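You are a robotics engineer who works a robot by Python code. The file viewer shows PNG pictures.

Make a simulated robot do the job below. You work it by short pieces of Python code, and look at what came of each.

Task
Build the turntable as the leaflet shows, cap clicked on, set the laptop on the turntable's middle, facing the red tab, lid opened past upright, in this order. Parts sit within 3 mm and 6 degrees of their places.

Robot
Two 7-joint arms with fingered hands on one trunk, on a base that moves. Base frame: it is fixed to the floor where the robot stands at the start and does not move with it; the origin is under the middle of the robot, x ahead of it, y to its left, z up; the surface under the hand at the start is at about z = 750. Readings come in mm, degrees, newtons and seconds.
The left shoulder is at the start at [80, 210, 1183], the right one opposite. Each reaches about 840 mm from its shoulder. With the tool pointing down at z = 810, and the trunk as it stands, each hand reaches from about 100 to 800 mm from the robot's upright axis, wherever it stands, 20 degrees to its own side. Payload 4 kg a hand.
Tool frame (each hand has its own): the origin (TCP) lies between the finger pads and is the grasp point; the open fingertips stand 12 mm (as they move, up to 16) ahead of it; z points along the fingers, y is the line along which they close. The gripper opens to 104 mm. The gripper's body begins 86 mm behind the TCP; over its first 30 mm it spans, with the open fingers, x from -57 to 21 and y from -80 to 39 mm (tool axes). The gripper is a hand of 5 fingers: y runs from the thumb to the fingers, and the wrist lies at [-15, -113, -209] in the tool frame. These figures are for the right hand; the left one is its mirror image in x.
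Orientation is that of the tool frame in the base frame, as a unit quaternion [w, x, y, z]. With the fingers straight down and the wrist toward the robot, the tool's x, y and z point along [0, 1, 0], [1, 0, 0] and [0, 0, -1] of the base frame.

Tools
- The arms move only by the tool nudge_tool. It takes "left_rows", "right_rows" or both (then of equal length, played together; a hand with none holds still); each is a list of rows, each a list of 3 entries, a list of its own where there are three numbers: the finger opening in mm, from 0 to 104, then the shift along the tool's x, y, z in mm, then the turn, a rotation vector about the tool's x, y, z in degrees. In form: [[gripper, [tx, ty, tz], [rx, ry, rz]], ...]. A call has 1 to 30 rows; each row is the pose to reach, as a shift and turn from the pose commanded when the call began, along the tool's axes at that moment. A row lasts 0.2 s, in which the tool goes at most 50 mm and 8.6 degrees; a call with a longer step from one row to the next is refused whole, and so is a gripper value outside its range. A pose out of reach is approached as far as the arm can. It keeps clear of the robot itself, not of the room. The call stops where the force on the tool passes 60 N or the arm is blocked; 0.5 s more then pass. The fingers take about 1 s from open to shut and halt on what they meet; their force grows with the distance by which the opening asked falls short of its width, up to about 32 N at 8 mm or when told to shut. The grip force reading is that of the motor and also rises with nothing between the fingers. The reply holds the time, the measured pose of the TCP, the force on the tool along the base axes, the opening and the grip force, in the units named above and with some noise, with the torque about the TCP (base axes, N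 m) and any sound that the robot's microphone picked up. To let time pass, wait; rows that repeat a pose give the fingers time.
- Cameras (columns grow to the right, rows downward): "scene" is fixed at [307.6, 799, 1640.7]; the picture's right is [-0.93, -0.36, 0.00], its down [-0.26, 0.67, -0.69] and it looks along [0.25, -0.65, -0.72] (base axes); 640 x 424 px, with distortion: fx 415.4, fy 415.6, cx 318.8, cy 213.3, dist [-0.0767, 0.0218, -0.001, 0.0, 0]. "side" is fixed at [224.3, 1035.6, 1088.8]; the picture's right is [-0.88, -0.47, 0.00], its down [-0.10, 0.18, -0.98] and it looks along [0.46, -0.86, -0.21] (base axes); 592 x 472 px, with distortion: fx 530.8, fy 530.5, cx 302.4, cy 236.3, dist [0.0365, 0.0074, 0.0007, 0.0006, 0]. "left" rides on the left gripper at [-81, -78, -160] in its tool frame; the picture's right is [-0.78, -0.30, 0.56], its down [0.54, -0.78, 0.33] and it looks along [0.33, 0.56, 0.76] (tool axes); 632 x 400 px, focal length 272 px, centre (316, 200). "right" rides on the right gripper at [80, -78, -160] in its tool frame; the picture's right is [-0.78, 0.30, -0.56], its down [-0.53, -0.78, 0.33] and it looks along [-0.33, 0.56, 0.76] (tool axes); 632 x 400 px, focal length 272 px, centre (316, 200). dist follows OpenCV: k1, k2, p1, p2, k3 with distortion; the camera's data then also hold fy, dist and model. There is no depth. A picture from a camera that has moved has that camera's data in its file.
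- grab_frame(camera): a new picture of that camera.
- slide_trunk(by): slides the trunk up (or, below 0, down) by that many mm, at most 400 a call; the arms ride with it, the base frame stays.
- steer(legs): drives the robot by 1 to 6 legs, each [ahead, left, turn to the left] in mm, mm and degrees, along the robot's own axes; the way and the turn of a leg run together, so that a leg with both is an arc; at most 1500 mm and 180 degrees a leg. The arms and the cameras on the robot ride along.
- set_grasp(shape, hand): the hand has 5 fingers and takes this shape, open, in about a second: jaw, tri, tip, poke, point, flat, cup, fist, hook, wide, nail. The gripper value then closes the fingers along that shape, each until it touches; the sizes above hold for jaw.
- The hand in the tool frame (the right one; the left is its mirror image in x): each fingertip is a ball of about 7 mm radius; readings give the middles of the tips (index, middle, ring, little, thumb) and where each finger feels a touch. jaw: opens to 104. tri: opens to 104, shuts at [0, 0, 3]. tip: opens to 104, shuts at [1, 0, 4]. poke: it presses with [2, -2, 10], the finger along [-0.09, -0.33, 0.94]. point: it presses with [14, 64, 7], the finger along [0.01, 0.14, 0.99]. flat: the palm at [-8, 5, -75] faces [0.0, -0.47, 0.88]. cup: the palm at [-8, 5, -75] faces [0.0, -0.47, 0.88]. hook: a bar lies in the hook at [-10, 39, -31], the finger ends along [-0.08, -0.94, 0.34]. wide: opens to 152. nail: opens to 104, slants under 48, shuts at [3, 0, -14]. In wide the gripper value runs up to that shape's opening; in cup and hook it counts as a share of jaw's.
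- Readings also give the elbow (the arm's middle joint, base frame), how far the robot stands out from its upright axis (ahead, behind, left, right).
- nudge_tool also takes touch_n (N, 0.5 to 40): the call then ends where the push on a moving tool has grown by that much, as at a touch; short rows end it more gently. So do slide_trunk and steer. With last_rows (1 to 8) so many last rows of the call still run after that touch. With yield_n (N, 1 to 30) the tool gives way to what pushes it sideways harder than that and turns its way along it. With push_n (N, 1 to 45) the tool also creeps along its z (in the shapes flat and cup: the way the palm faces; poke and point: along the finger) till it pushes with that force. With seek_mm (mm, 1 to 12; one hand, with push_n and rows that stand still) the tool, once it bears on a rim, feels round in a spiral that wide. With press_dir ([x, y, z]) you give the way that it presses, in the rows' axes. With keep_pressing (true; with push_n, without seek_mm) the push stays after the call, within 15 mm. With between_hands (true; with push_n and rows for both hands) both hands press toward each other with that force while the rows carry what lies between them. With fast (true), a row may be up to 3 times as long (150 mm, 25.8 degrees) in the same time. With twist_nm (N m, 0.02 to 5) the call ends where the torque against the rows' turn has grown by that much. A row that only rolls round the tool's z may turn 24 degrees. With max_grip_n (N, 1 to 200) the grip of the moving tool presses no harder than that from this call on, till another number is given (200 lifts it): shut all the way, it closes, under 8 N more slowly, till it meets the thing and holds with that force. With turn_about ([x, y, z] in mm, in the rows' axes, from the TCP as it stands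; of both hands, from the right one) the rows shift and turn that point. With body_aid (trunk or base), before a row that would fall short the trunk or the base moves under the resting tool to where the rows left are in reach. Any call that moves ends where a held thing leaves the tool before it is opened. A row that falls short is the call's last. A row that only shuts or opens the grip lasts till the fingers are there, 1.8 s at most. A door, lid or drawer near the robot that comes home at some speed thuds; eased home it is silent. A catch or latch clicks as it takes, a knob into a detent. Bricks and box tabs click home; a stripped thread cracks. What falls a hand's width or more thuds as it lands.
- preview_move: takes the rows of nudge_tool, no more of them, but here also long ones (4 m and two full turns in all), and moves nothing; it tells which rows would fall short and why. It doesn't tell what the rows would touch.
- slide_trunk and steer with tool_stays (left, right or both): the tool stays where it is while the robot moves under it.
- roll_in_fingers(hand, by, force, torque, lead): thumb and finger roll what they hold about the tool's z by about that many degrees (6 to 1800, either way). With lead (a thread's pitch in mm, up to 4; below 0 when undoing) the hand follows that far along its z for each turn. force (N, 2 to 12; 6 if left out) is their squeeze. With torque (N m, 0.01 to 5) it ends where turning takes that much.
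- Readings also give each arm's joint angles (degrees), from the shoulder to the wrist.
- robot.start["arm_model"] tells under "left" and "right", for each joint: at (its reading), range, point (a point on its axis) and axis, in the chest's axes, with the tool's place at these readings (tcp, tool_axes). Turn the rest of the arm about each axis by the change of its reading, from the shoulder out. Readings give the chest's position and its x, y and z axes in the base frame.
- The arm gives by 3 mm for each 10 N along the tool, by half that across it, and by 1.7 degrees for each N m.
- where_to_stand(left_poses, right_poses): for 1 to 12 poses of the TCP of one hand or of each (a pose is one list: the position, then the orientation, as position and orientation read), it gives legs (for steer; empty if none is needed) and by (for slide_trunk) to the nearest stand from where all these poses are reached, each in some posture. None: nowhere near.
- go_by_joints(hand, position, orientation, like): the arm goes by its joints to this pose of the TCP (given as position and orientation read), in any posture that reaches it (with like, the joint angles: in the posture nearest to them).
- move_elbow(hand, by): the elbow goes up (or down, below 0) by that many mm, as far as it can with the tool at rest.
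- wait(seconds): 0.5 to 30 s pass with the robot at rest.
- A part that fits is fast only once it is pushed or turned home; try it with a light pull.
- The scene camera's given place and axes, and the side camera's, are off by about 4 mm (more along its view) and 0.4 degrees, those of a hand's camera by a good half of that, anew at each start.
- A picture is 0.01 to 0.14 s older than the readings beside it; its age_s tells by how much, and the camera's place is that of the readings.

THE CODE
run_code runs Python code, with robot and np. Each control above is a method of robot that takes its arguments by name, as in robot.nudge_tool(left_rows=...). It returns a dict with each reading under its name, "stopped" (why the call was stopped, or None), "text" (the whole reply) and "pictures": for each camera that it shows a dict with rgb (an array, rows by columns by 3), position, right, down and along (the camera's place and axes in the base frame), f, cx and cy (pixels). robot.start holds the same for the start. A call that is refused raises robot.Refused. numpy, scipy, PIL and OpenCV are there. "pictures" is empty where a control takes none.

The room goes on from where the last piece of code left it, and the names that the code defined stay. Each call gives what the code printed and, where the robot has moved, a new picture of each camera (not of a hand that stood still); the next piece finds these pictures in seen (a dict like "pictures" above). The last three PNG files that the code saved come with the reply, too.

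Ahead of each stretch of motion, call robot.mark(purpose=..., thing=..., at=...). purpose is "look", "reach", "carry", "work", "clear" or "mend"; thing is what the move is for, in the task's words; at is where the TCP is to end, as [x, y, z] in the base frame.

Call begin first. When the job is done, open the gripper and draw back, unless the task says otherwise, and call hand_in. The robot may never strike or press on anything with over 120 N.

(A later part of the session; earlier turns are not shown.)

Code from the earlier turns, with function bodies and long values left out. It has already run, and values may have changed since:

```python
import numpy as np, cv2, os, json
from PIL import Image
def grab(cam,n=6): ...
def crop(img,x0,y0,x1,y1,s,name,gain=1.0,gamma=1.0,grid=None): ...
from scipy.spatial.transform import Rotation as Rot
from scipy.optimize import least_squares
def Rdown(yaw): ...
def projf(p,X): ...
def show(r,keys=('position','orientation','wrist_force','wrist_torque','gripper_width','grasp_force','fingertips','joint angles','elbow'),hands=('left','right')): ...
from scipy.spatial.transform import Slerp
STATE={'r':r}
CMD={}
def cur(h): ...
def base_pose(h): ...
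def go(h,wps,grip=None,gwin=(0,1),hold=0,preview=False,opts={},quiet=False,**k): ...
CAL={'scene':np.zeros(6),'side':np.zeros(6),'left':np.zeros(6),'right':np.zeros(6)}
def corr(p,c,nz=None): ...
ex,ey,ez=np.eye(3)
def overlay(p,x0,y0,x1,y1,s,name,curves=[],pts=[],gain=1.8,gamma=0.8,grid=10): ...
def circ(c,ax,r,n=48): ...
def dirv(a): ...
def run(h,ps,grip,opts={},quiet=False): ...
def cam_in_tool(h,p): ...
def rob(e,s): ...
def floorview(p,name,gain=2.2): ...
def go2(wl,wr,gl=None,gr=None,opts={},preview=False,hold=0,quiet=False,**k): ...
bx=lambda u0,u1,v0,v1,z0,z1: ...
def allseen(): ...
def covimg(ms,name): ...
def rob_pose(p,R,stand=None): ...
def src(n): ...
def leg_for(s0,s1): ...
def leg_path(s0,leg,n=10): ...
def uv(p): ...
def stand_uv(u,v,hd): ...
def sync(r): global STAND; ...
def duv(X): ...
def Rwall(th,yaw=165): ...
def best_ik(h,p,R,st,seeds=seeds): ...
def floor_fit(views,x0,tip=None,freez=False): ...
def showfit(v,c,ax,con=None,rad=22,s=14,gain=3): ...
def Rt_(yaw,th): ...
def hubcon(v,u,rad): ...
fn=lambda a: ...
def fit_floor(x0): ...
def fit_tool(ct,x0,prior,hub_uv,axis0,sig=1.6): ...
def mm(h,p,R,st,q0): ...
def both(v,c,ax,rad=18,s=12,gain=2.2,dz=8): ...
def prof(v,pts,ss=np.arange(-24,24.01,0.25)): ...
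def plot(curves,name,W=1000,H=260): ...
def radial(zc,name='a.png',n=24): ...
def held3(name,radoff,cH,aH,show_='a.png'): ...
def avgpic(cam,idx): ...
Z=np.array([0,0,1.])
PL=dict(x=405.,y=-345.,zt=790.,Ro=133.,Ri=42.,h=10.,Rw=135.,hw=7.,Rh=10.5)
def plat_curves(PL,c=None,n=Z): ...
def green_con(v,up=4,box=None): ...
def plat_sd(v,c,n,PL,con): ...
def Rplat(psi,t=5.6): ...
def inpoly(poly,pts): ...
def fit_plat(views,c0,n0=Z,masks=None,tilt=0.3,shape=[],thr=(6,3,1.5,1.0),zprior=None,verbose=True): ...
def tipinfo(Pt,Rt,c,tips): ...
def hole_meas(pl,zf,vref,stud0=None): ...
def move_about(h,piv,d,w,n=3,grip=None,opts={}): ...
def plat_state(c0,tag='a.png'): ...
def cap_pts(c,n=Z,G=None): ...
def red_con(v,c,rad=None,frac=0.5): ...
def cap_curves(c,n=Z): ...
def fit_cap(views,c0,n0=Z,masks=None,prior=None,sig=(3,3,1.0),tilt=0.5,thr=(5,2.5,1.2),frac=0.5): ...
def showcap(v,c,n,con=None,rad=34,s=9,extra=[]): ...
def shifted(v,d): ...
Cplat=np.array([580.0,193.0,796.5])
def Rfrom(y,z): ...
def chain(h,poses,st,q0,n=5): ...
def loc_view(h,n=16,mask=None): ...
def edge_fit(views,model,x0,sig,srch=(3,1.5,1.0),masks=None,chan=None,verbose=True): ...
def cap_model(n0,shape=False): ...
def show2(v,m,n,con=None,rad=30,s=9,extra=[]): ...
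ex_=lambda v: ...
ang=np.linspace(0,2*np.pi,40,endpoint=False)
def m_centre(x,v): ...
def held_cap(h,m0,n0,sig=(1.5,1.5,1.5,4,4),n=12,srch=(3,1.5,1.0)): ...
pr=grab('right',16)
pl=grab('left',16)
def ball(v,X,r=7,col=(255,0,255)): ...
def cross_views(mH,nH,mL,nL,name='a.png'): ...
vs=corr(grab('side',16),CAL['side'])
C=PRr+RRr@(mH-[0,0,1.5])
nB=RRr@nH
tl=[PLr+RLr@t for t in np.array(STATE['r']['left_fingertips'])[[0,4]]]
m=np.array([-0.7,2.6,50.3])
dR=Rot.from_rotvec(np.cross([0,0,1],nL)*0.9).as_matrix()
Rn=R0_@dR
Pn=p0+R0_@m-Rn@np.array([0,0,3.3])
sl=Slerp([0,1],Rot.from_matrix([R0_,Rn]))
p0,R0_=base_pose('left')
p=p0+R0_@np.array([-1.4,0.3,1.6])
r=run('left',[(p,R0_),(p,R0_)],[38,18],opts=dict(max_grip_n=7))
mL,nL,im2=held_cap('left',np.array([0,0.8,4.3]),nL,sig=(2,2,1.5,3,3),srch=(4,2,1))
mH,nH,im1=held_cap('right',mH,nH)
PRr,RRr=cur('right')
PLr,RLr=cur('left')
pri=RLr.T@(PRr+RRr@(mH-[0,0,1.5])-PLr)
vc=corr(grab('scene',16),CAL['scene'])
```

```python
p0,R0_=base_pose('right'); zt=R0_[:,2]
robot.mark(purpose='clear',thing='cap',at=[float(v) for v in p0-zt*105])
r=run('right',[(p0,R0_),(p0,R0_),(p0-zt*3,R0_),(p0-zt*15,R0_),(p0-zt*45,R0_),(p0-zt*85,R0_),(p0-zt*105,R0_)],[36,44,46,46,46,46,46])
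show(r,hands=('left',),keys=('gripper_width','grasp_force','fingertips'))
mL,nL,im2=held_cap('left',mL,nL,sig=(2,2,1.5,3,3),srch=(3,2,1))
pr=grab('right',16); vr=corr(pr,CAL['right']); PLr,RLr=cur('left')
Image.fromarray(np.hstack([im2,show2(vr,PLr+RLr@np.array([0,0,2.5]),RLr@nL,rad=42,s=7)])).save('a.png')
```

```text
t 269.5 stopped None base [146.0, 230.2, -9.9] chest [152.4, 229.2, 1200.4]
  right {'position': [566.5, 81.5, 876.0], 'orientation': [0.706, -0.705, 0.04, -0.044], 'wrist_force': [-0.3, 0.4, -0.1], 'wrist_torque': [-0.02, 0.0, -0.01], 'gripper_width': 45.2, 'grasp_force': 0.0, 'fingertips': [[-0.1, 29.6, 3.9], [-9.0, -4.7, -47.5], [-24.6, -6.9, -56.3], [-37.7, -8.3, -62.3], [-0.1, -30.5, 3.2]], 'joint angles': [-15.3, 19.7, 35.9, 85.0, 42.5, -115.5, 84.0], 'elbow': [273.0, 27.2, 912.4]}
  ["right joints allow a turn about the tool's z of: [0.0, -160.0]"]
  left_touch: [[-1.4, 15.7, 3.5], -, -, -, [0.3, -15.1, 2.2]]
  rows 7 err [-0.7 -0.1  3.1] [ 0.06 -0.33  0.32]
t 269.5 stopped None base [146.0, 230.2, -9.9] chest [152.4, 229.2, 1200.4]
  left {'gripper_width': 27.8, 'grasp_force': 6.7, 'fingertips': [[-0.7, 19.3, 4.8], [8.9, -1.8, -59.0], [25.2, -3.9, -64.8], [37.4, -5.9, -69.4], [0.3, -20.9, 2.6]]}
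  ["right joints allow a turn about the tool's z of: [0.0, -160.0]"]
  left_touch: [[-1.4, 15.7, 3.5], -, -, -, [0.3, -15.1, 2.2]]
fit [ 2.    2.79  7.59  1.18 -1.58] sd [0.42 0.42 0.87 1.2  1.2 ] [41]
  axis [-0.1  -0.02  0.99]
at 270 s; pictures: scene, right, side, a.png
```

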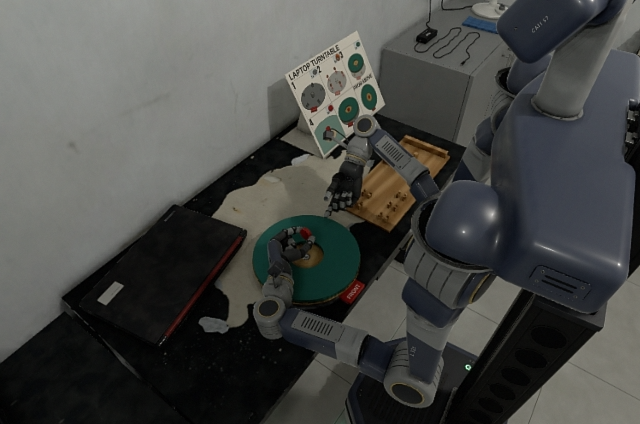

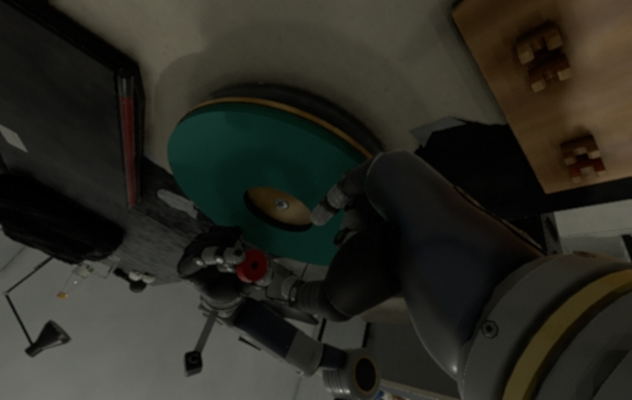

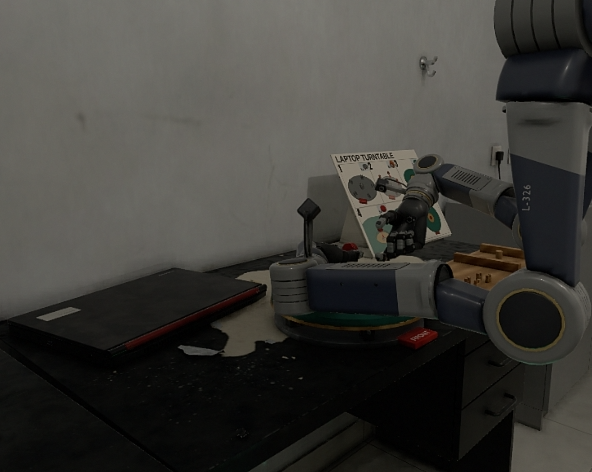

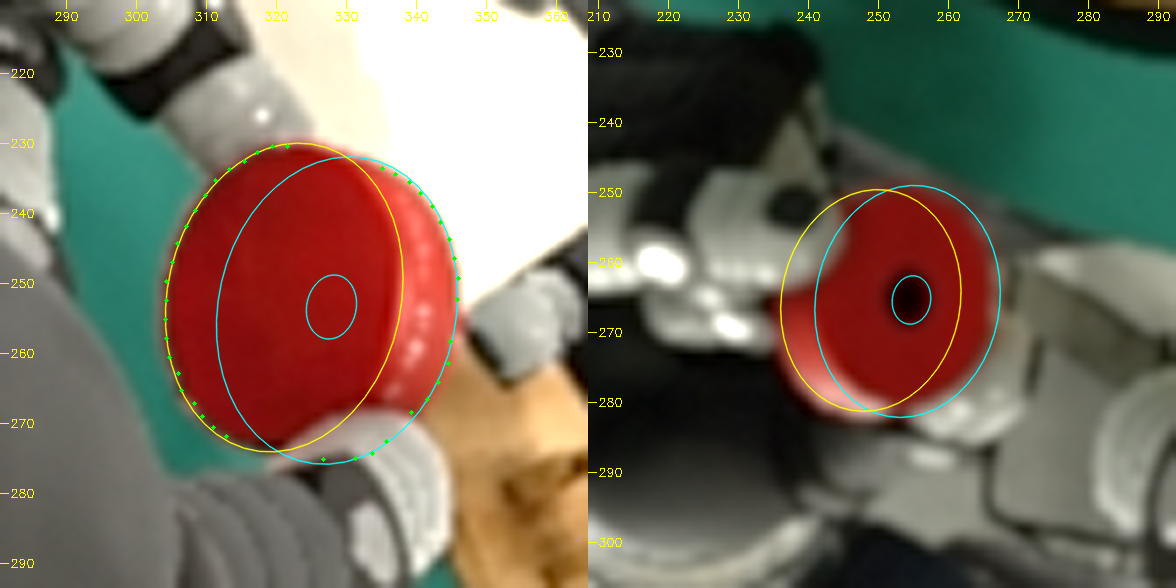

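```python
vR,PtR,RtR,pr=loc_view('right'); VR0=vR
uS=projf(vR,Cplat-[0,0,5])[0].astype(int)
overlay(vR,uS[0]-22,uS[1]-22,uS[0]+22,uS[1]+22,16,'c.png',[circ(np.r_[Cplat[:2],z],Z,rr) for z,rr in ((786,10),(792,3.2))],gain=2.5,grid=5)
mLt=np.array([0,0.3,2.5]); nLt=np.array([-0.085,-0.03,0.996])
Rf=Rdown(-22)@Rot.from_rotvec(np.cross(nLt,[0,0,1])).as_matrix(); print(Rf@nLt)
Pf=np.r_[Cplat[:2],803.0]-Rf@mLt
CMD['left']=cur('left'); p0,R0_=cur('left'); sl=Slerp([0,1],Rot.from_matrix([R0_,Rf]))
wps=[(p0+(Pf-p0)*0.35,sl(0.55).as_matrix()),(p0+(Pf-p0)*0.75,sl(0.93).as_matrix()),(Pf,Rf)]
go('left',wps,preview=True,dang=8.2,step=14)
robot.mark(purpose='carry',thing='cap',at=[580.,193.,798.])
r=go('left',wps,dang=8.2,step=14,hold=1)
vL,PtL,RtL,pl=loc_view('left'); vR,PtR,RtR,pr=loc_view('right')
mod,axis=cap_model(-Z,True); x,cons=edge_fit([vL,vR],mod,np.r_[PtL+RtL@mLt,0,0,16.0,9.3],[3,3,3,4,4,0.5,0.4],srch=(4,2.5,1.5,1)); mB=x[:3]; nB=axis(x)
print('off',mB-np.r_[Cplat[:2],0],'tilt',np.degrees(nB[:2]),'in tool',RtL.T@(mB-PtL))
stud=[(circ(np.r_[Cplat[:2],z],Z,rr),(255,0,255)) for z,rr in ((786,10),(792,3.2))]
Image.fromarray(np.hstack([show2(vL,mB,nB,cons[0],rad=42,s=8,extra=stud),show2(vR,mB,nB,cons[1],rad=28,s=12,extra=stud)])).save('a.png')
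```

```text
right shift [-1.38  3.58  3.56] tool [567.2  78.1 871.9] reading [566.5  81.5 876. ]
[-0. -0. -1.]
14 every row is in reach
left fingertips at the last pose, as now bent (base frame): [[601.0, 186.0, 801.0], [580.0, 199.0, 864.0], [583.0, 214.0, 871.0], [586.0, 225.0, 877.0], [562.0, 202.0, 802.0]]
t 272.6 stopped None base [146.0, 230.2, -9.9] chest [150.6, 229.0, 1202.7]
  left {'position': [582.5, 194.4, 805.1], 'orientation': [-0.011, 0.827, 0.56, 0.043], 'wrist_force': [0.2, -0.1, 0.3], 'wrist_torque': [0.0, -0.01, -0.02], 'gripper_width': 28.0, 'grasp_force': 6.5, 'fingertips': [[-0.7, 19.3, 4.8], [8.9, -1.8, -59.0], [25.2, -3.9, -64.8], [37.4, -5.9, -69.4], [0.3, -20.9, 2.6]], 'joint angles': [40.7, 16.6, -85.3, 104.5, -9.2, -76.1, 35.2], 'elbow': [327.2, 485.1, 912.0]}
  ["left joints allow a turn about the tool's z of: [220.0, -70.0]"]
  left_touch: [[-1.2, 16.1, 3.2], -, -, -, [-0.3, -15.2, 1.7]]
  rows 15 err [ 2.9  1.5 -0.4] [-0.08  0.03  0.21]
left shift [-0.29  0.29  0.53] tool [579.8 193.1 802.7] reading [582.5 194.4 805.1]
right shift [-1.26  3.94  3.28] tool [567.2  77.9 871.9] reading [566.7  81.6 875.7]
fit [580.13 192.31 799.32   1.83  -2.53  15.84   9.42] sd [0.15 0.14 0.18 1.07 1.21 0.12 0.37] [35, 24]
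off [  0.13  -0.69 799.32] tilt [2.53 1.82] in tool [-0.93  0.48  3.32]
at 273 s; pictures: scene, left, side, c.png, a.png
```

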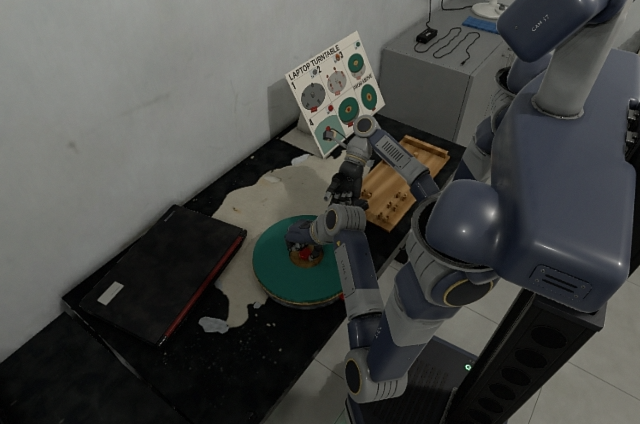

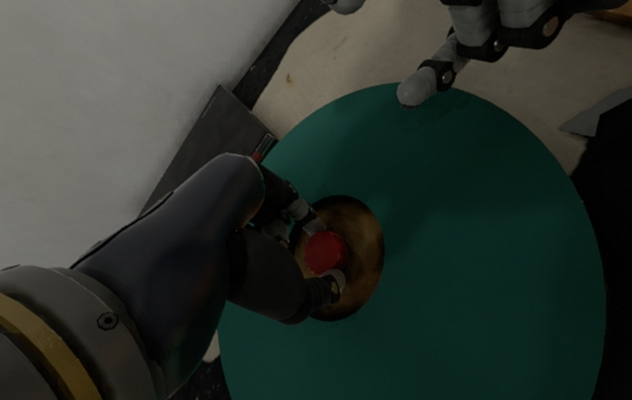

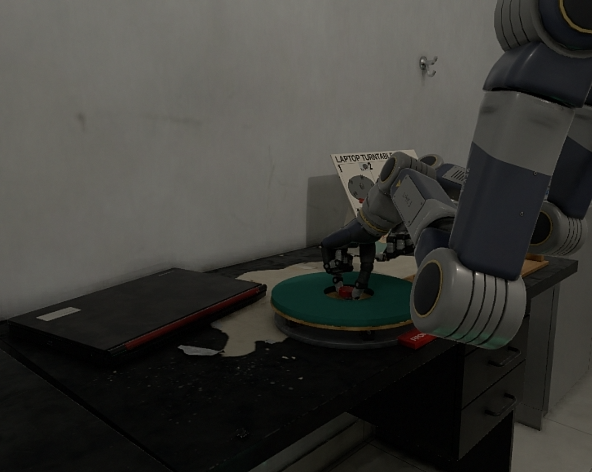

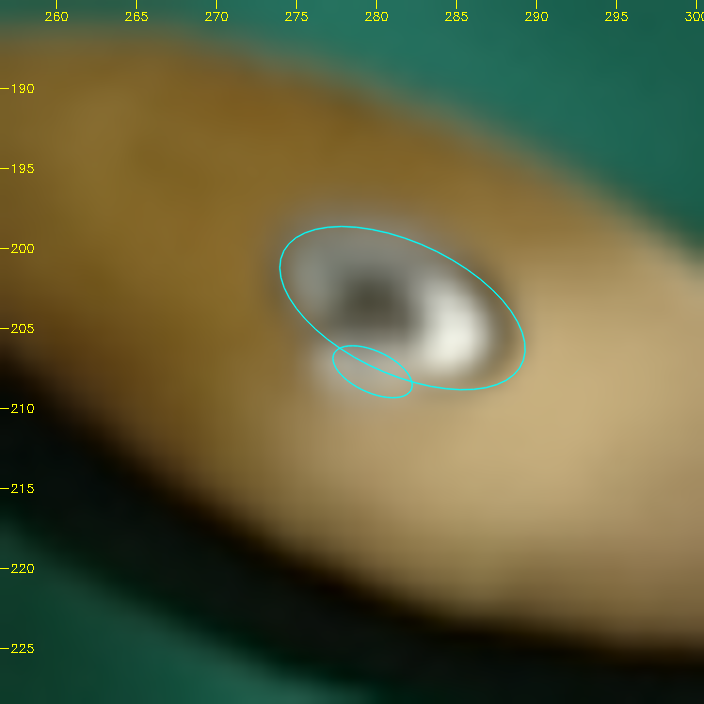

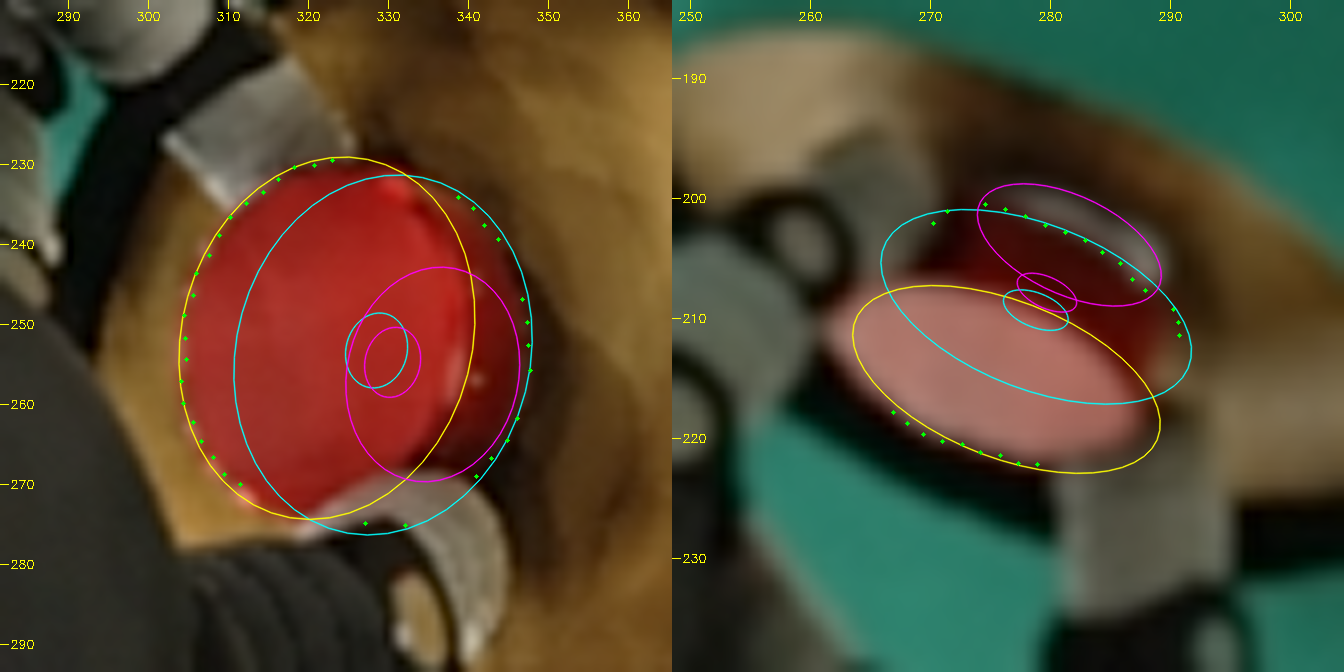

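```python
def local_view(cam,v=None,n=20,maskpts=None):
    """view re-aimed so that the recess's rim matches"""
    if v is None: v=corr(grab(cam,n),CAL[cam])
    con=green_con(v); u=projf(v,Cplat)[0]
    e=plat_sd(v,Cplat,Z,PLc,con)[1]; k=np.abs(e)<3; d=np.zeros(2)
    for t in (3,1.2,0.8):
        e=plat_sd(v,Cplat,Z,PLc,con-d)[1]; k=np.abs(e)<t
        d=least_squares(lambda d:rob(plat_sd(v,Cplat,Z,PLc,con[k]-d)[1],0.3),d+1e-3,diff_step=None,jac='3-point').x
    w=dict(v); w['cx']=v['cx']+d[0]; w['cy']=v['cy']+d[1]; print(cam,'rim shift px',d.round(2),k.sum()); return w,con[k]
PLc=dict(PL); PLc.update(Ri=44.9,h=10.5)
pl=grab('left',24); pr=grab('right',24)
wL=dict(vL); wL['rgb']=pl['rgb']; wR=dict(vR); wR['rgb']=pr['rgb']
wL,kL=local_view('left',wL); wR,kR=local_view('right',wR); wS,kS=local_view('side',n=24)
def rimshow(v,con,rad,s,extra=[]):
    u=projf(v,Cplat)[0].astype(int); im=overlay(v,u[0]-rad,u[1]-int(rad*0.9),u[0]+rad,u[1]+int(rad*0.9),s,None,[circ(Cplat,Z,PLc['Ri']),circ(Cplat-[0,0,PLc['h']],Z,PLc['Ri'])]+extra,gain=2.6)
    for q in con: cv2.circle(im,tuple(((q-[u[0]-rad,u[1]-int(rad*0.9)]+0.5)*s).astype(int).tolist()),1,(0,255,0),-1)
    return im
top=[(circ(np.r_[Cplat[:2],804],Z,14.6),(255,255,0)),(circ(np.r_[Cplat[:2],794.7],Z,15.8),(255,0,255))]
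Image.fromarray(rimshow(wL,kL,70,7,top)).save('a.png'); Image.fromarray(rimshow(wR,kR,42,12,top)).save('b.png'); Image.fromarray(rimshow(wS,kS,30,16,top)).save('c.png')
```

```text
left rim shift px [ 0.14 -0.65] 71
right rim shift px [-1.1  -0.04] 33
side rim shift px [ 0.26 -0.46] 21
at 273 s; pictures: a.png, b.png, c.png
```

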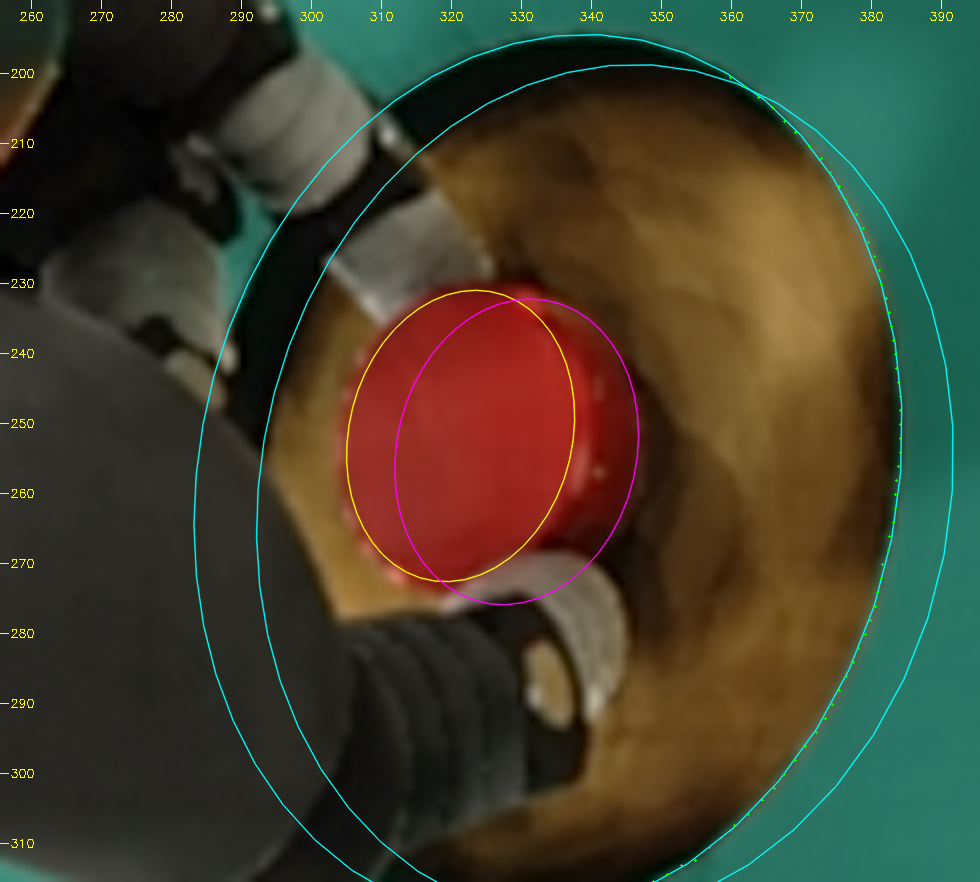

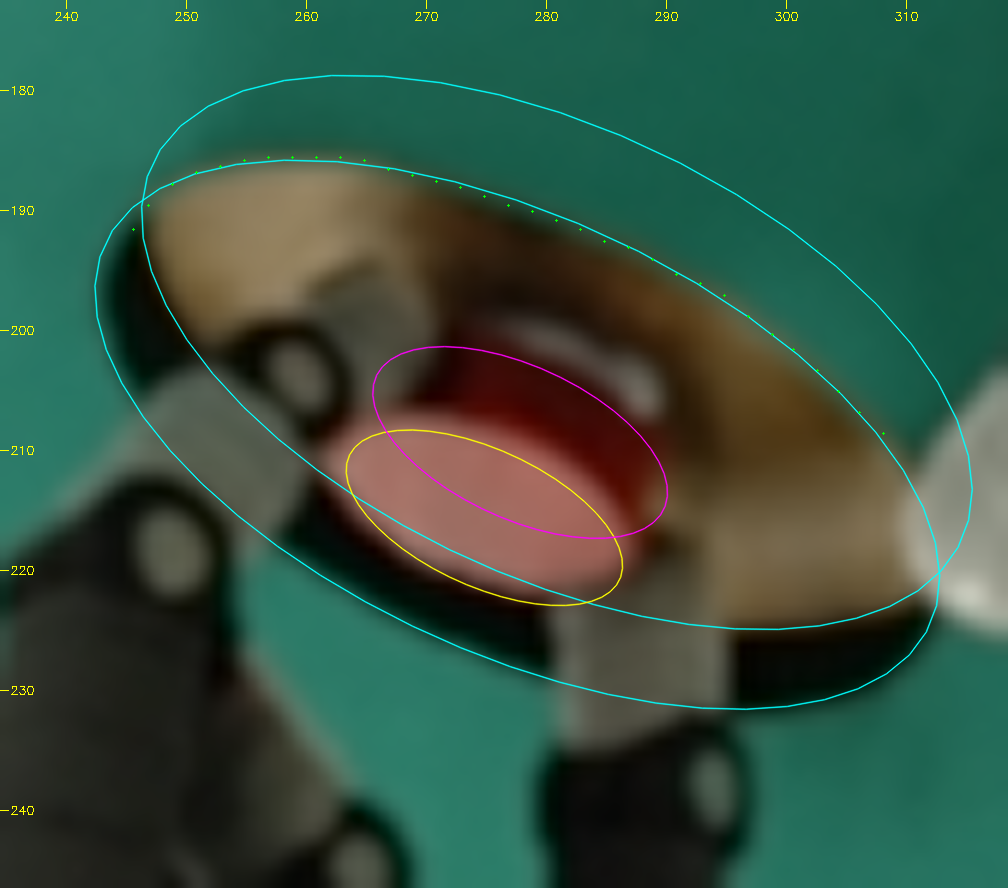

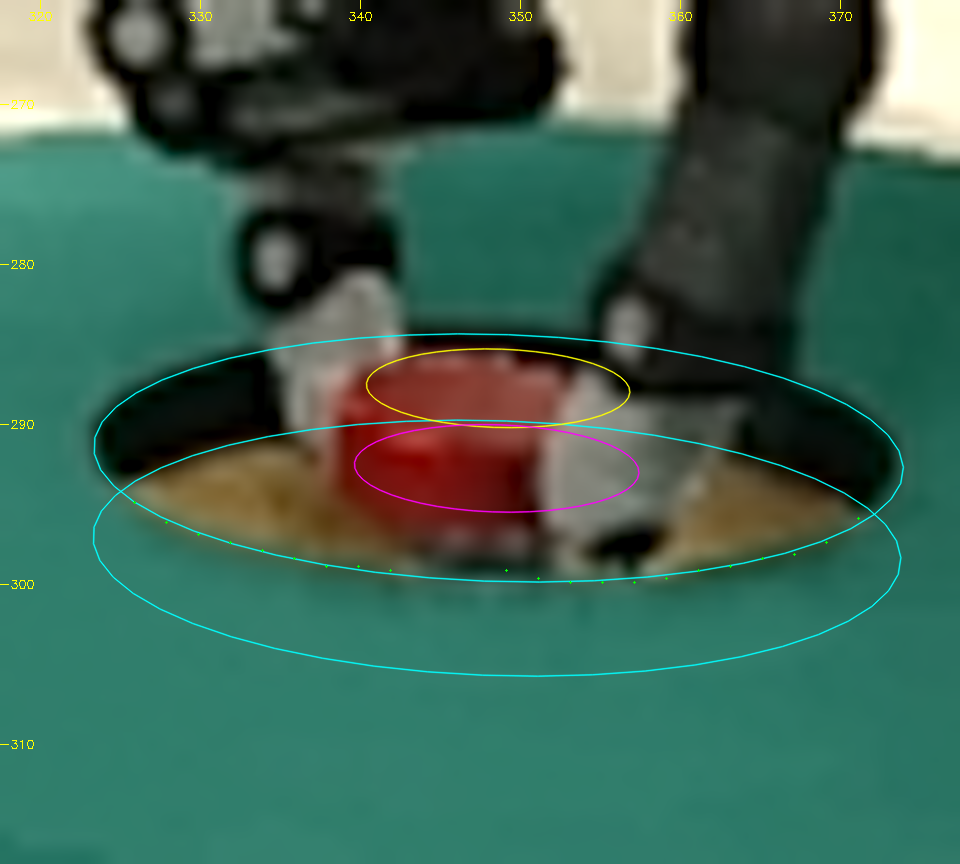

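```python
X0=np.r_[Cplat[:2],804.]
obs=[(wL,(0.3,0.2),0.4),(wR,(-0.5,-1.1),0.4),(wS,(-0.8,0.7),0.5)]
def tri_off(obs,X0):
    sol=least_squares(lambda d:np.concatenate([((projf(v,X0+d)[0]-projf(v,X0)[0])-o)/s for v,o,s in obs]),np.zeros(3)+1e-3,jac='3-point',diff_step=None,x_scale=1.0)
    print('offset',sol.x.round(2),'res',sol.fun.round(1),'sd',np.sqrt(np.diag(np.linalg.inv(sol.jac.T@sol.jac))).round(2)); return sol.x
d=tri_off(obs,X0)
# automatic: top face's rounded edge and the lower rim
def cap2_model(x,v):
    n=np.array([np.radians(x[3]),np.radians(x[4]),1.]); n/=np.linalg.norm(n); a=np.cross(ey,n); a/=np.linalg.norm(a); b=np.cross(n,a)
    rad=np.cos(ang)[:,None]*a+np.sin(ang)[:,None]*b; tan=np.cross(n,rad); los=np.array(v['position'])-x[:3]; los[2]=0; los/=np.linalg.norm(los); side=rad@los
    pin=np.abs(rad@dirv(-22))<0.88
    return np.vstack([x[:3]-n*0.3+rad*x[5],x[:3]-n*x[6]+rad*x[7]]),np.vstack([tan,tan]),np.r_[pin,pin&(side>0.2)]
x,cons=edge_fit([wL,wR,wS],cap2_model,np.r_[X0+d,0,0,15.5,9.3,16.2],[1,1,1,3,3,0.6,0.5,0.3],srch=(1.5,1.2,1))
ims=[]
for v,con,rad,s in zip((wL,wR,wS),cons,(30,20,15),(7,10.5,14)):
    u=projf(v,x[:3]-[0,0,4])[0].astype(int); P,_,K=cap2_model(x,v); im=overlay(v,u[0]-rad,u[1]-rad,u[0]+rad,u[1]+rad,s,None,[P[:40],(P[40:],(255,255,0))],gain=3)
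    for q in con: cv2.circle(im,tuple(((q-[u[0]-rad,u[1]-rad]+0.5)*s).astype(int).tolist()),2,(0,255,0),-1)
    ims.append(im)
Image.fromarray(np.hstack(ims)).save('a.png')
```

```text
offset [ 0.9   0.56 -1.46] res [-0.4 -0.1  0.4 -0.2  0.4  0.2] sd [0.32 0.32 0.41]
fit [580.63 193.5  802.69  -1.74  -0.51  15.94   9.45  16.26] sd [0.13 0.12 0.13 0.76 0.49 0.11 0.23 0.17] [31, 37, 32]
at 273 s; pictures: a.png
```

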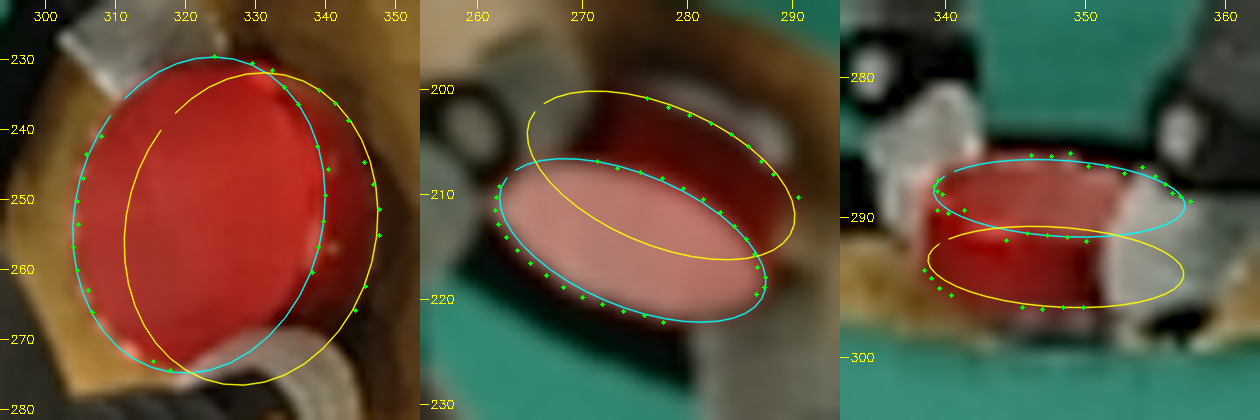

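```python
xcap=x.copy(); pl0=pl
p0,R0_=base_pose('left'); dl=np.array([-0.5,-0.8,0])
zs=[0.0,-0.6,-1.3,-2.0,-2.7,-3.4,-4.1,-4.8]
r=run('left',[(p0+dl+[0,0,z],R0_) for z in zs],18,opts=dict(touch_n=3.0))
def cap_now(x0,sig=(1,1,1.5,3,3,0.05,0.05,0.05)):
    vL,PtL,RtL,pl=loc_view('left',20); wL,_=local_view('left',vL)
    w=dict(wR); w['rgb']=grab('right',20)['rgb']; wR2,_=local_view('right',w); wS,_=local_view('side',n=20)
    x,cons=edge_fit([wL,wR2,wS],cap2_model,x0,sig,srch=(3,1.5,1)); ims=[]
    for v,con,rad,s in zip((wL,wR2,wS),cons,(36,24,18),(6,9,12)):
        u=projf(v,x[:3]-[0,0,4])[0].astype(int); P,_,K=cap2_model(x,v); im=overlay(v,u[0]-rad,u[1]-rad,u[0]+rad,u[1]+rad,s,None,[P[:40],(P[40:],(255,255,0))],gain=3)
        for q in con: cv2.circle(im,tuple(((q-[u[0]-rad,u[1]-rad]+0.5)*s).astype(int).tolist()),2,(0,255,0),-1)
        ims.append(im)
    Image.fromarray(np.hstack(ims)).save('a.png'); print('top in tool',RtL.T@(x[:3]-PtL)); return x,pl
dz=cur('left')[0][2]-805.1
x,pl=cap_now(xcap+np.r_[-0.5,-0.8,max(-4.5,dz),0,0,0,0,0])
Image.fromarray(np.hstack([crop(p['rgb'],295,218,355,288,9,'b.png',gain=3,gamma=0.8,grid=10) for p in (pl0,pl)])).save('b.png')
```

```text
t 274.9 stopped stopped in row 8 (left hand): the force on the tool changed by as much as was asked; the commanded pose now lies on the row's line, as far along as the tool got base [146.0, 230.2, -9.9] chest [150.1, 229.2, 1202.7]
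  left {'position': [581.6, 192.6, 802.4], 'orientation': [-0.011, 0.827, 0.56, 0.041], 'wrist_force': [-2.0, 0.4, 1.8], 'wrist_torque': [0.05, 0.08, -0.01], 'gripper_width': 27.6, 'grasp_force': 7.4, 'fingertips': [[-0.9, 20.0, 3.3], [8.9, -1.8, -59.0], [25.2, -3.9, -64.8], [37.4, -5.9, -69.4], [0.1, -20.5, 3.1]], 'joint angles': [40.8, 16.2, -85.4, 104.0, -9.4, -75.5, 35.2], 'elbow': [323.2, 482.6, 913.1]}
  ["left joints allow a turn about the tool's z of: [220.0, -70.0]", "stopped in row 8 (left hand): the force on the tool changed by as much as was asked; the commanded pose now lies on the row's line, as far along as the tool got"]
  left_touch: [[-0.7, 14.7, 2.5], -, -, -, [-1.4, -17.4, 3.7]]
  rows 8 err [2.5 0.5 1.7] [-0.2   0.22  0.21]
left shift [ 0.7  -0.41  0.37] tool [578.8 192.  799.6] reading [581.6 192.6 802.4]
left rim shift px [ 0.04 -0.79] 71
right rim shift px [-0.08 -0.18] 33
side rim shift px [ 0.37 -0.56] 24
fit [579.84 192.68 798.69  -2.24   0.99  15.93   9.45  16.25] sd [0.14 0.1  0.14 0.77 0.53 0.04 0.05 0.05] [31, 24, 35]
top in tool [0.96 0.69 1.05]
at 275 s; pictures: scene, left, side, a.png, b.png
```

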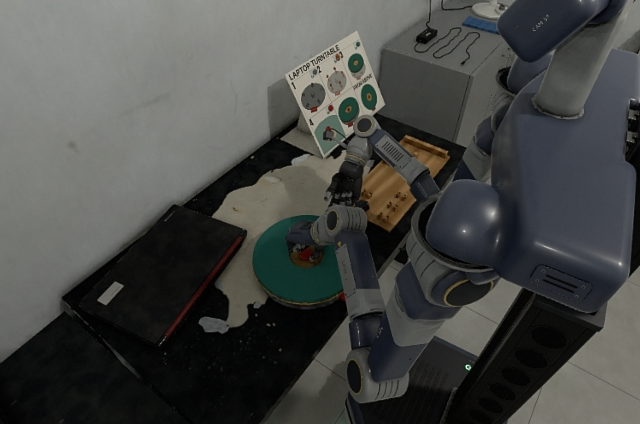

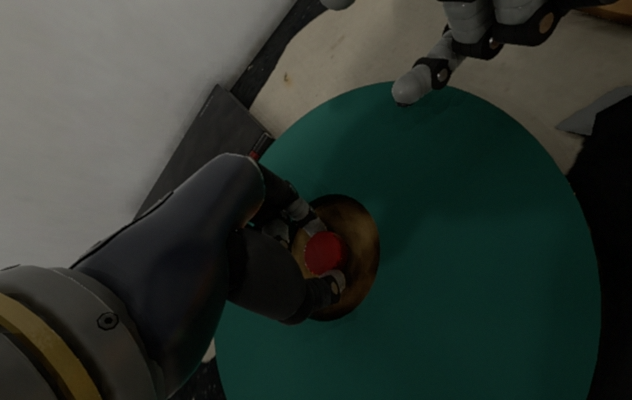

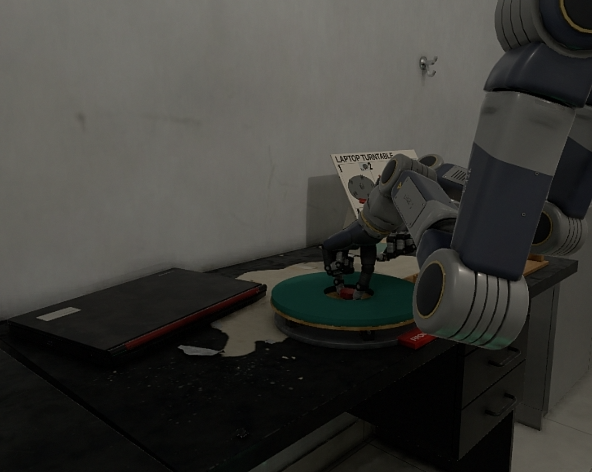

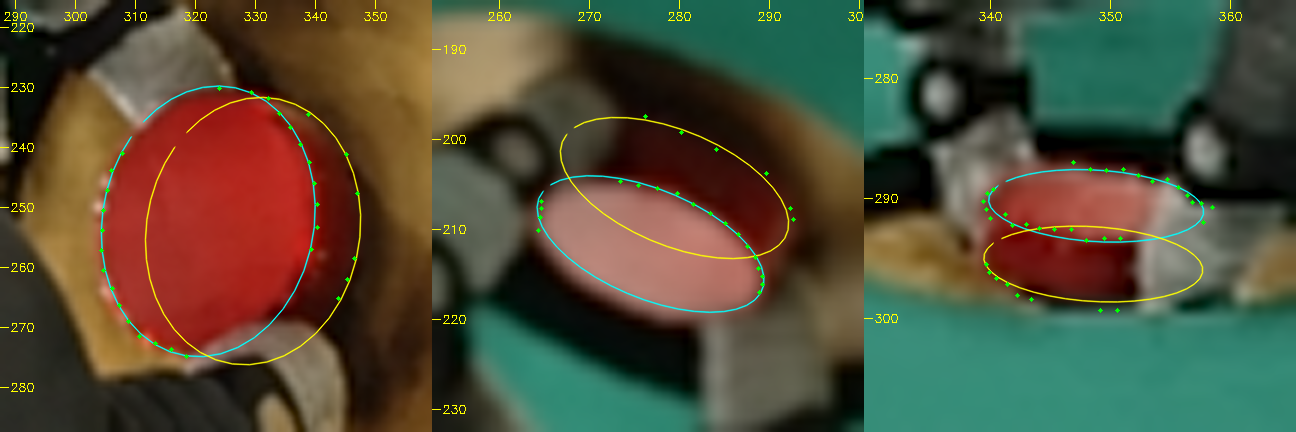

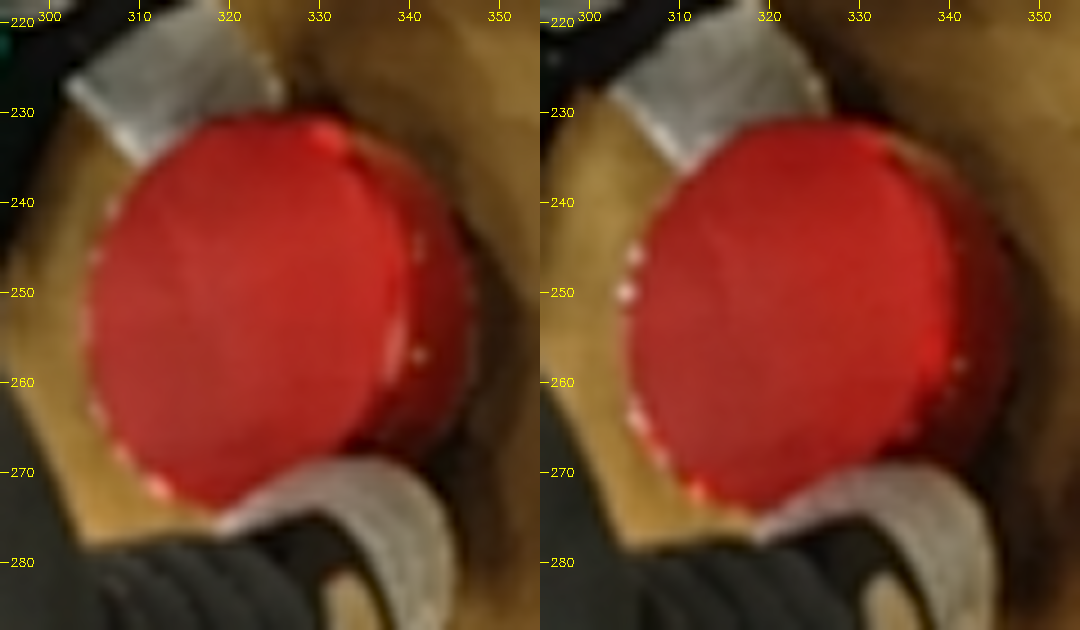

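```python
p0,R0_=cur('left'); CMD['left']=(p0,R0_); Rv=Rdown(-22)
robot.mark(purpose='work',thing='cap',at=[580.,193.,808.])
ps=[(p0+[0,0,0.4],R0_),(p0+[0,0,0.6],R0_),(p0+[0,0,2],R0_),(p0+[0,0,8],R0_),(p0+[0.5,0.3,16],Slerp([0,1],Rot.from_matrix([R0_,Rv]))(0.5).as_matrix()),(p0+[1,0.7,21],Rv)]
r=run('left',ps,[35,41,42,42,42,38])
x,pl=cap_now(x)
```

```text
t 277.4 stopped None base [146.0, 230.2, -9.9] chest [150.5, 229.1, 1202.7]
  left {'position': [582.5, 194.9, 822.3], 'orientation': [0.001, 0.83, 0.558, 0.002], 'wrist_force': [-0.1, 0.2, -0.3], 'wrist_torque': [0.02, 0.01, -0.02], 'gripper_width': 37.6, 'grasp_force': 0.0, 'fingertips': [[-0.2, 24.6, 3.9], [8.5, -3.8, -48.0], [25.4, -6.8, -56.4], [36.5, -8.0, -61.3], [-0.2, -26.7, 3.5]], 'joint angles': [39.9, 18.5, -80.6, 107.0, -1.4, -77.7, 33.0], 'elbow': [333.6, 485.9, 915.4]}
  ["left joints allow a turn about the tool's z of: [220.0, -60.0]"]
  rows 6 err [-0.1  1.6 -1.1] [ 0.03 -0.25 -0.17]
left shift [0.59 0.11 0.87] tool [581.5 193.6 821. ] reading [582.5 194.9 822.3]
left rim shift px [ 0.2  -0.74] 70
right rim shift px [-0.04 -0.37] 33
side rim shift px [ 0.03 -0.6 ] 24
fit [579.35 193.09 797.32   0.43   0.68  15.91   9.46  16.26] sd [0.16 0.11 0.13 0.8  0.51 0.05 0.05 0.05] [29, 18, 37]
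top in tool [-1.36 -1.87 23.62]
at 277 s; pictures: scene, left, side, a.png
```

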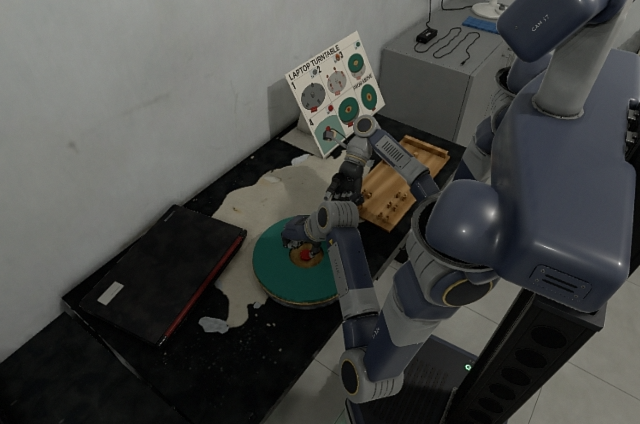

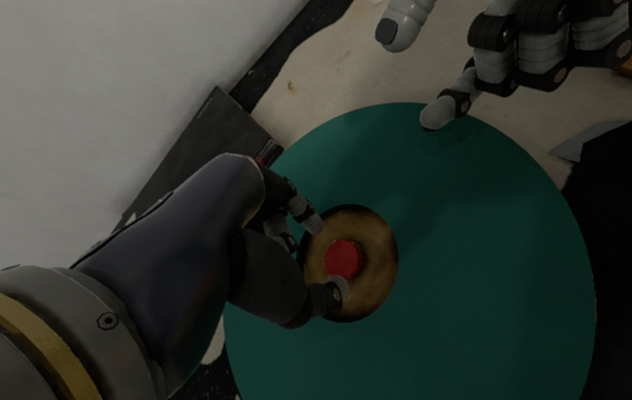

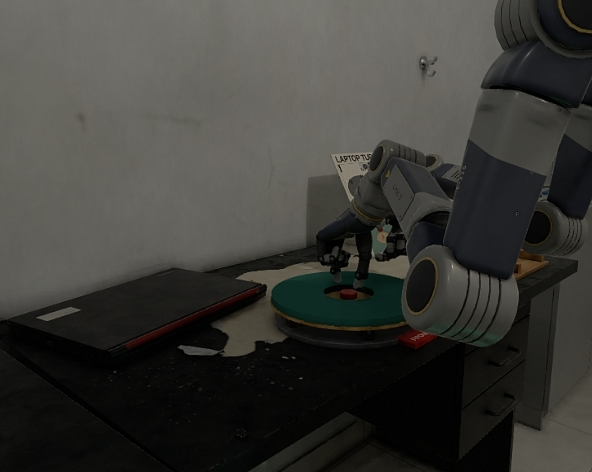

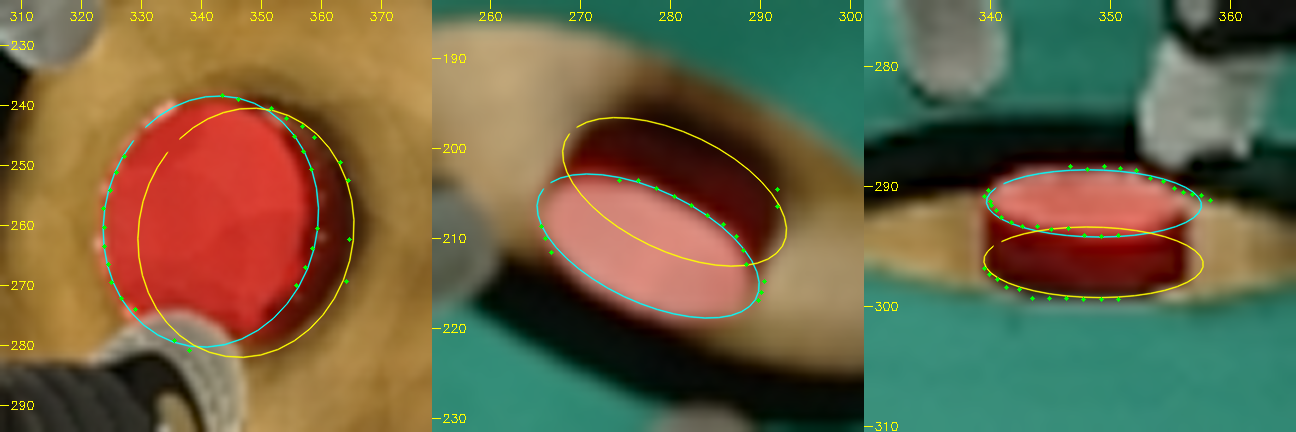

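```python
xpre=x.copy()
p0,R0_=base_pose('left'); p=p0+R0_@np.array([-1.3,-1.2,0])
r=run('left',[(p+[0,0,-2],R0_),(p+[0,0,-4],R0_),(p+[0,0,-6],R0_),(p+[0,0,-8],R0_),(p+[0,0,-9],R0_)],[25,12,0,0,0],opts=dict(max_grip_n=7))
zs=-9-np.arange(1,17)*0.9
r=run('left',[(p+[0,0,z],R0_) for z in zs],0,opts=dict(touch_n=22))
print(r['text'].split('\n')[-3:])
```

```text
t 278.9 stopped None base [146.0, 230.2, -9.9] chest [150.5, 229.0, 1202.7]
  left {'position': [581.4, 192.7, 814.2], 'orientation': [0.001, 0.83, 0.558, 0.003], 'wrist_force': [0.4, 0.3, -0.7], 'wrist_torque': [-0.02, -0.01, 0.02], 'gripper_width': 0.9, 'grasp_force': 0.1, 'fingertips': [[-1.1, 7.9, 5.6], [9.5, -3.3, -48.0], [25.4, -6.8, -56.4], [36.5, -8.0, -61.3], [0.2, -11.2, 3.0]], 'joint angles': [41.9, 16.6, -82.2, 106.2, -2.9, -76.0, 32.3], 'elbow': [323.2, 482.8, 913.1]}
  ["left joints allow a turn about the tool's z of: [220.0, -60.0]"]
  left_touch: [[-3.2, 9.6, 13.3], -, -, -, -]
  rows 5 err [ 0.4  0.2 -0.2] [ 0.1  -0.35 -0.17]
t 282.4 stopped stopped in row 15 (left hand): the force on the tool changed by as much as was asked; the commanded pose now lies on the row's line, as far along as the tool got base [146.0, 230.1, -9.9] chest [150.3, 228.8, 1202.5]
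  left {'position': [578.2, 191.4, 814.0], 'orientation': [0.0, 0.831, 0.557, 0.002], 'wrist_force': [1.1, -1.4, 2.5], 'wrist_torque': [-0.02, -0.01, 0.02], 'gripper_width': 0.0, 'grasp_force': 6.7, 'fingertips': [[-2.1, 3.5, 3.6], [9.3, -2.6, -55.6], [24.7, -5.8, -63.5], [36.0, -7.3, -68.2], [1.0, -6.1, 3.9]], 'joint angles': [41.6, 16.3, -81.9, 106.0, -3.0, -75.8, 32.0], 'elbow': [320.8, 483.0, 911.9]}
  ["left joints allow a turn about the tool's z of: [220.0, -70.0]", 'heard: snap', "stopped in row 15 (left hand): the force on the tool changed by as much as was asked; the commanded pose now lies on the row's line, as far along as the tool got"]
  rows 16 err [-2.8 -1.1 14. ] [ 0.13 -0.19 -0.33]
['chest axes: [[0.9853, -0.1708, -0.0017], [0.1708, 0.9853, 0.0003], [0.0017, -0.0006, 1.0]]', 'heard: snap', "stopped in row 15 (left hand): the force on the tool changed by as much as was asked; the commanded pose now lies on the row's line, as far along as the tool got"]
at 282 s; pictures: scene, left, side
```

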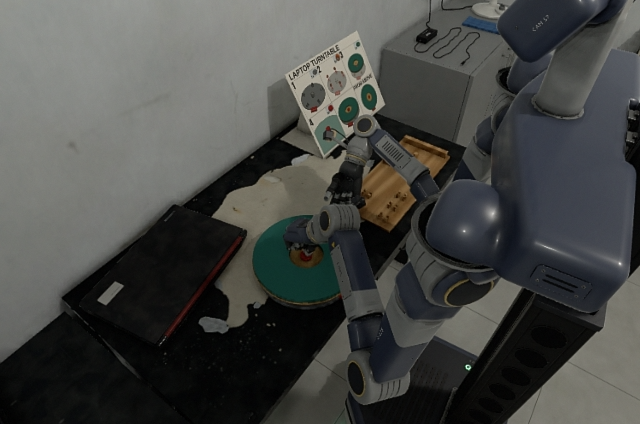

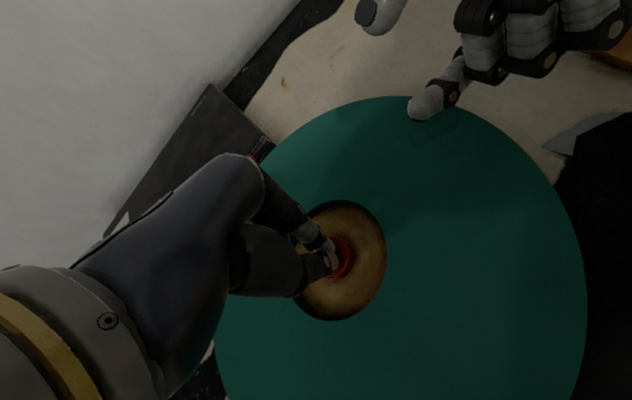

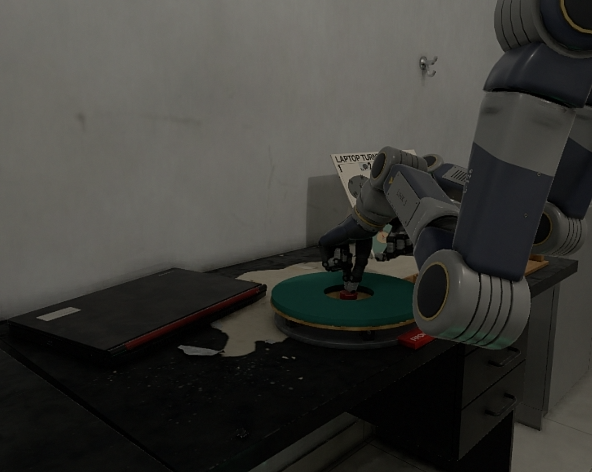

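```python
CMD.pop('left',None); p0,R0_=cur('left')
robot.mark(purpose='work',thing='cap',at=[580.,193.,800.])
r=run('left',[(p0+[0.5,0.4,2],R0_),(p0+[1,0.8,3],R0_),(p0+[1.5,1.0,1],R0_),(p0+[1.5,1.0,-2],R0_)],[14,30,42,42])
x,pl=cap_now(xpre-np.r_[0,0,1.5,0,0,0,0,0]); print('sank by',xpre[2]-x[2])
```

```text
t 283.8 stopped None base [145.9, 230.2, -9.9] chest [150.5, 229.0, 1202.7]
  left {'position': [580.8, 193.2, 808.9], 'orientation': [0.0, 0.831, 0.557, 0.002], 'wrist_force': [-0.3, 0.1, 0.7], 'wrist_torque': [-0.01, 0.01, 0.0], 'gripper_width': 40.3, 'grasp_force': 0.1, 'fingertips': [[0.4, 27.5, 4.1], [7.8, -2.8, -47.5], [25.0, -7.8, -55.0], [35.9, -7.8, -62.2], [0.2, -29.4, 3.4]], 'joint angles': [42.5, 15.8, -82.3, 105.5, -3.2, -75.1, 31.4], 'elbow': [321.7, 480.7, 909.9]}
  ["left joints allow a turn about the tool's z of: [220.0, -70.0]"]
  rows 4 err [ 1.1  0.8 -3.1] [0. 0. 0.]
left shift [ 0.54 -0.06  1.56] tool [579.5 192.8 807.5] reading [580.8 193.2 808.9]
left rim shift px [ 0.28 -0.72] 70
right rim shift px [ 0.15 -0.35] 35
side rim shift px [ 0.34 -0.5 ] 24
fit [579.86 192.74 796.44   1.    -0.02  15.89   9.47  16.26] sd [0.15 0.12 0.15 0.76 0.54 0.05 0.05 0.05] [30, 21, 31]
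top in tool [-0.01  0.33 11.03]
sank by 0.8774448303145164
at 284 s; pictures: scene, left, side, a.png
```

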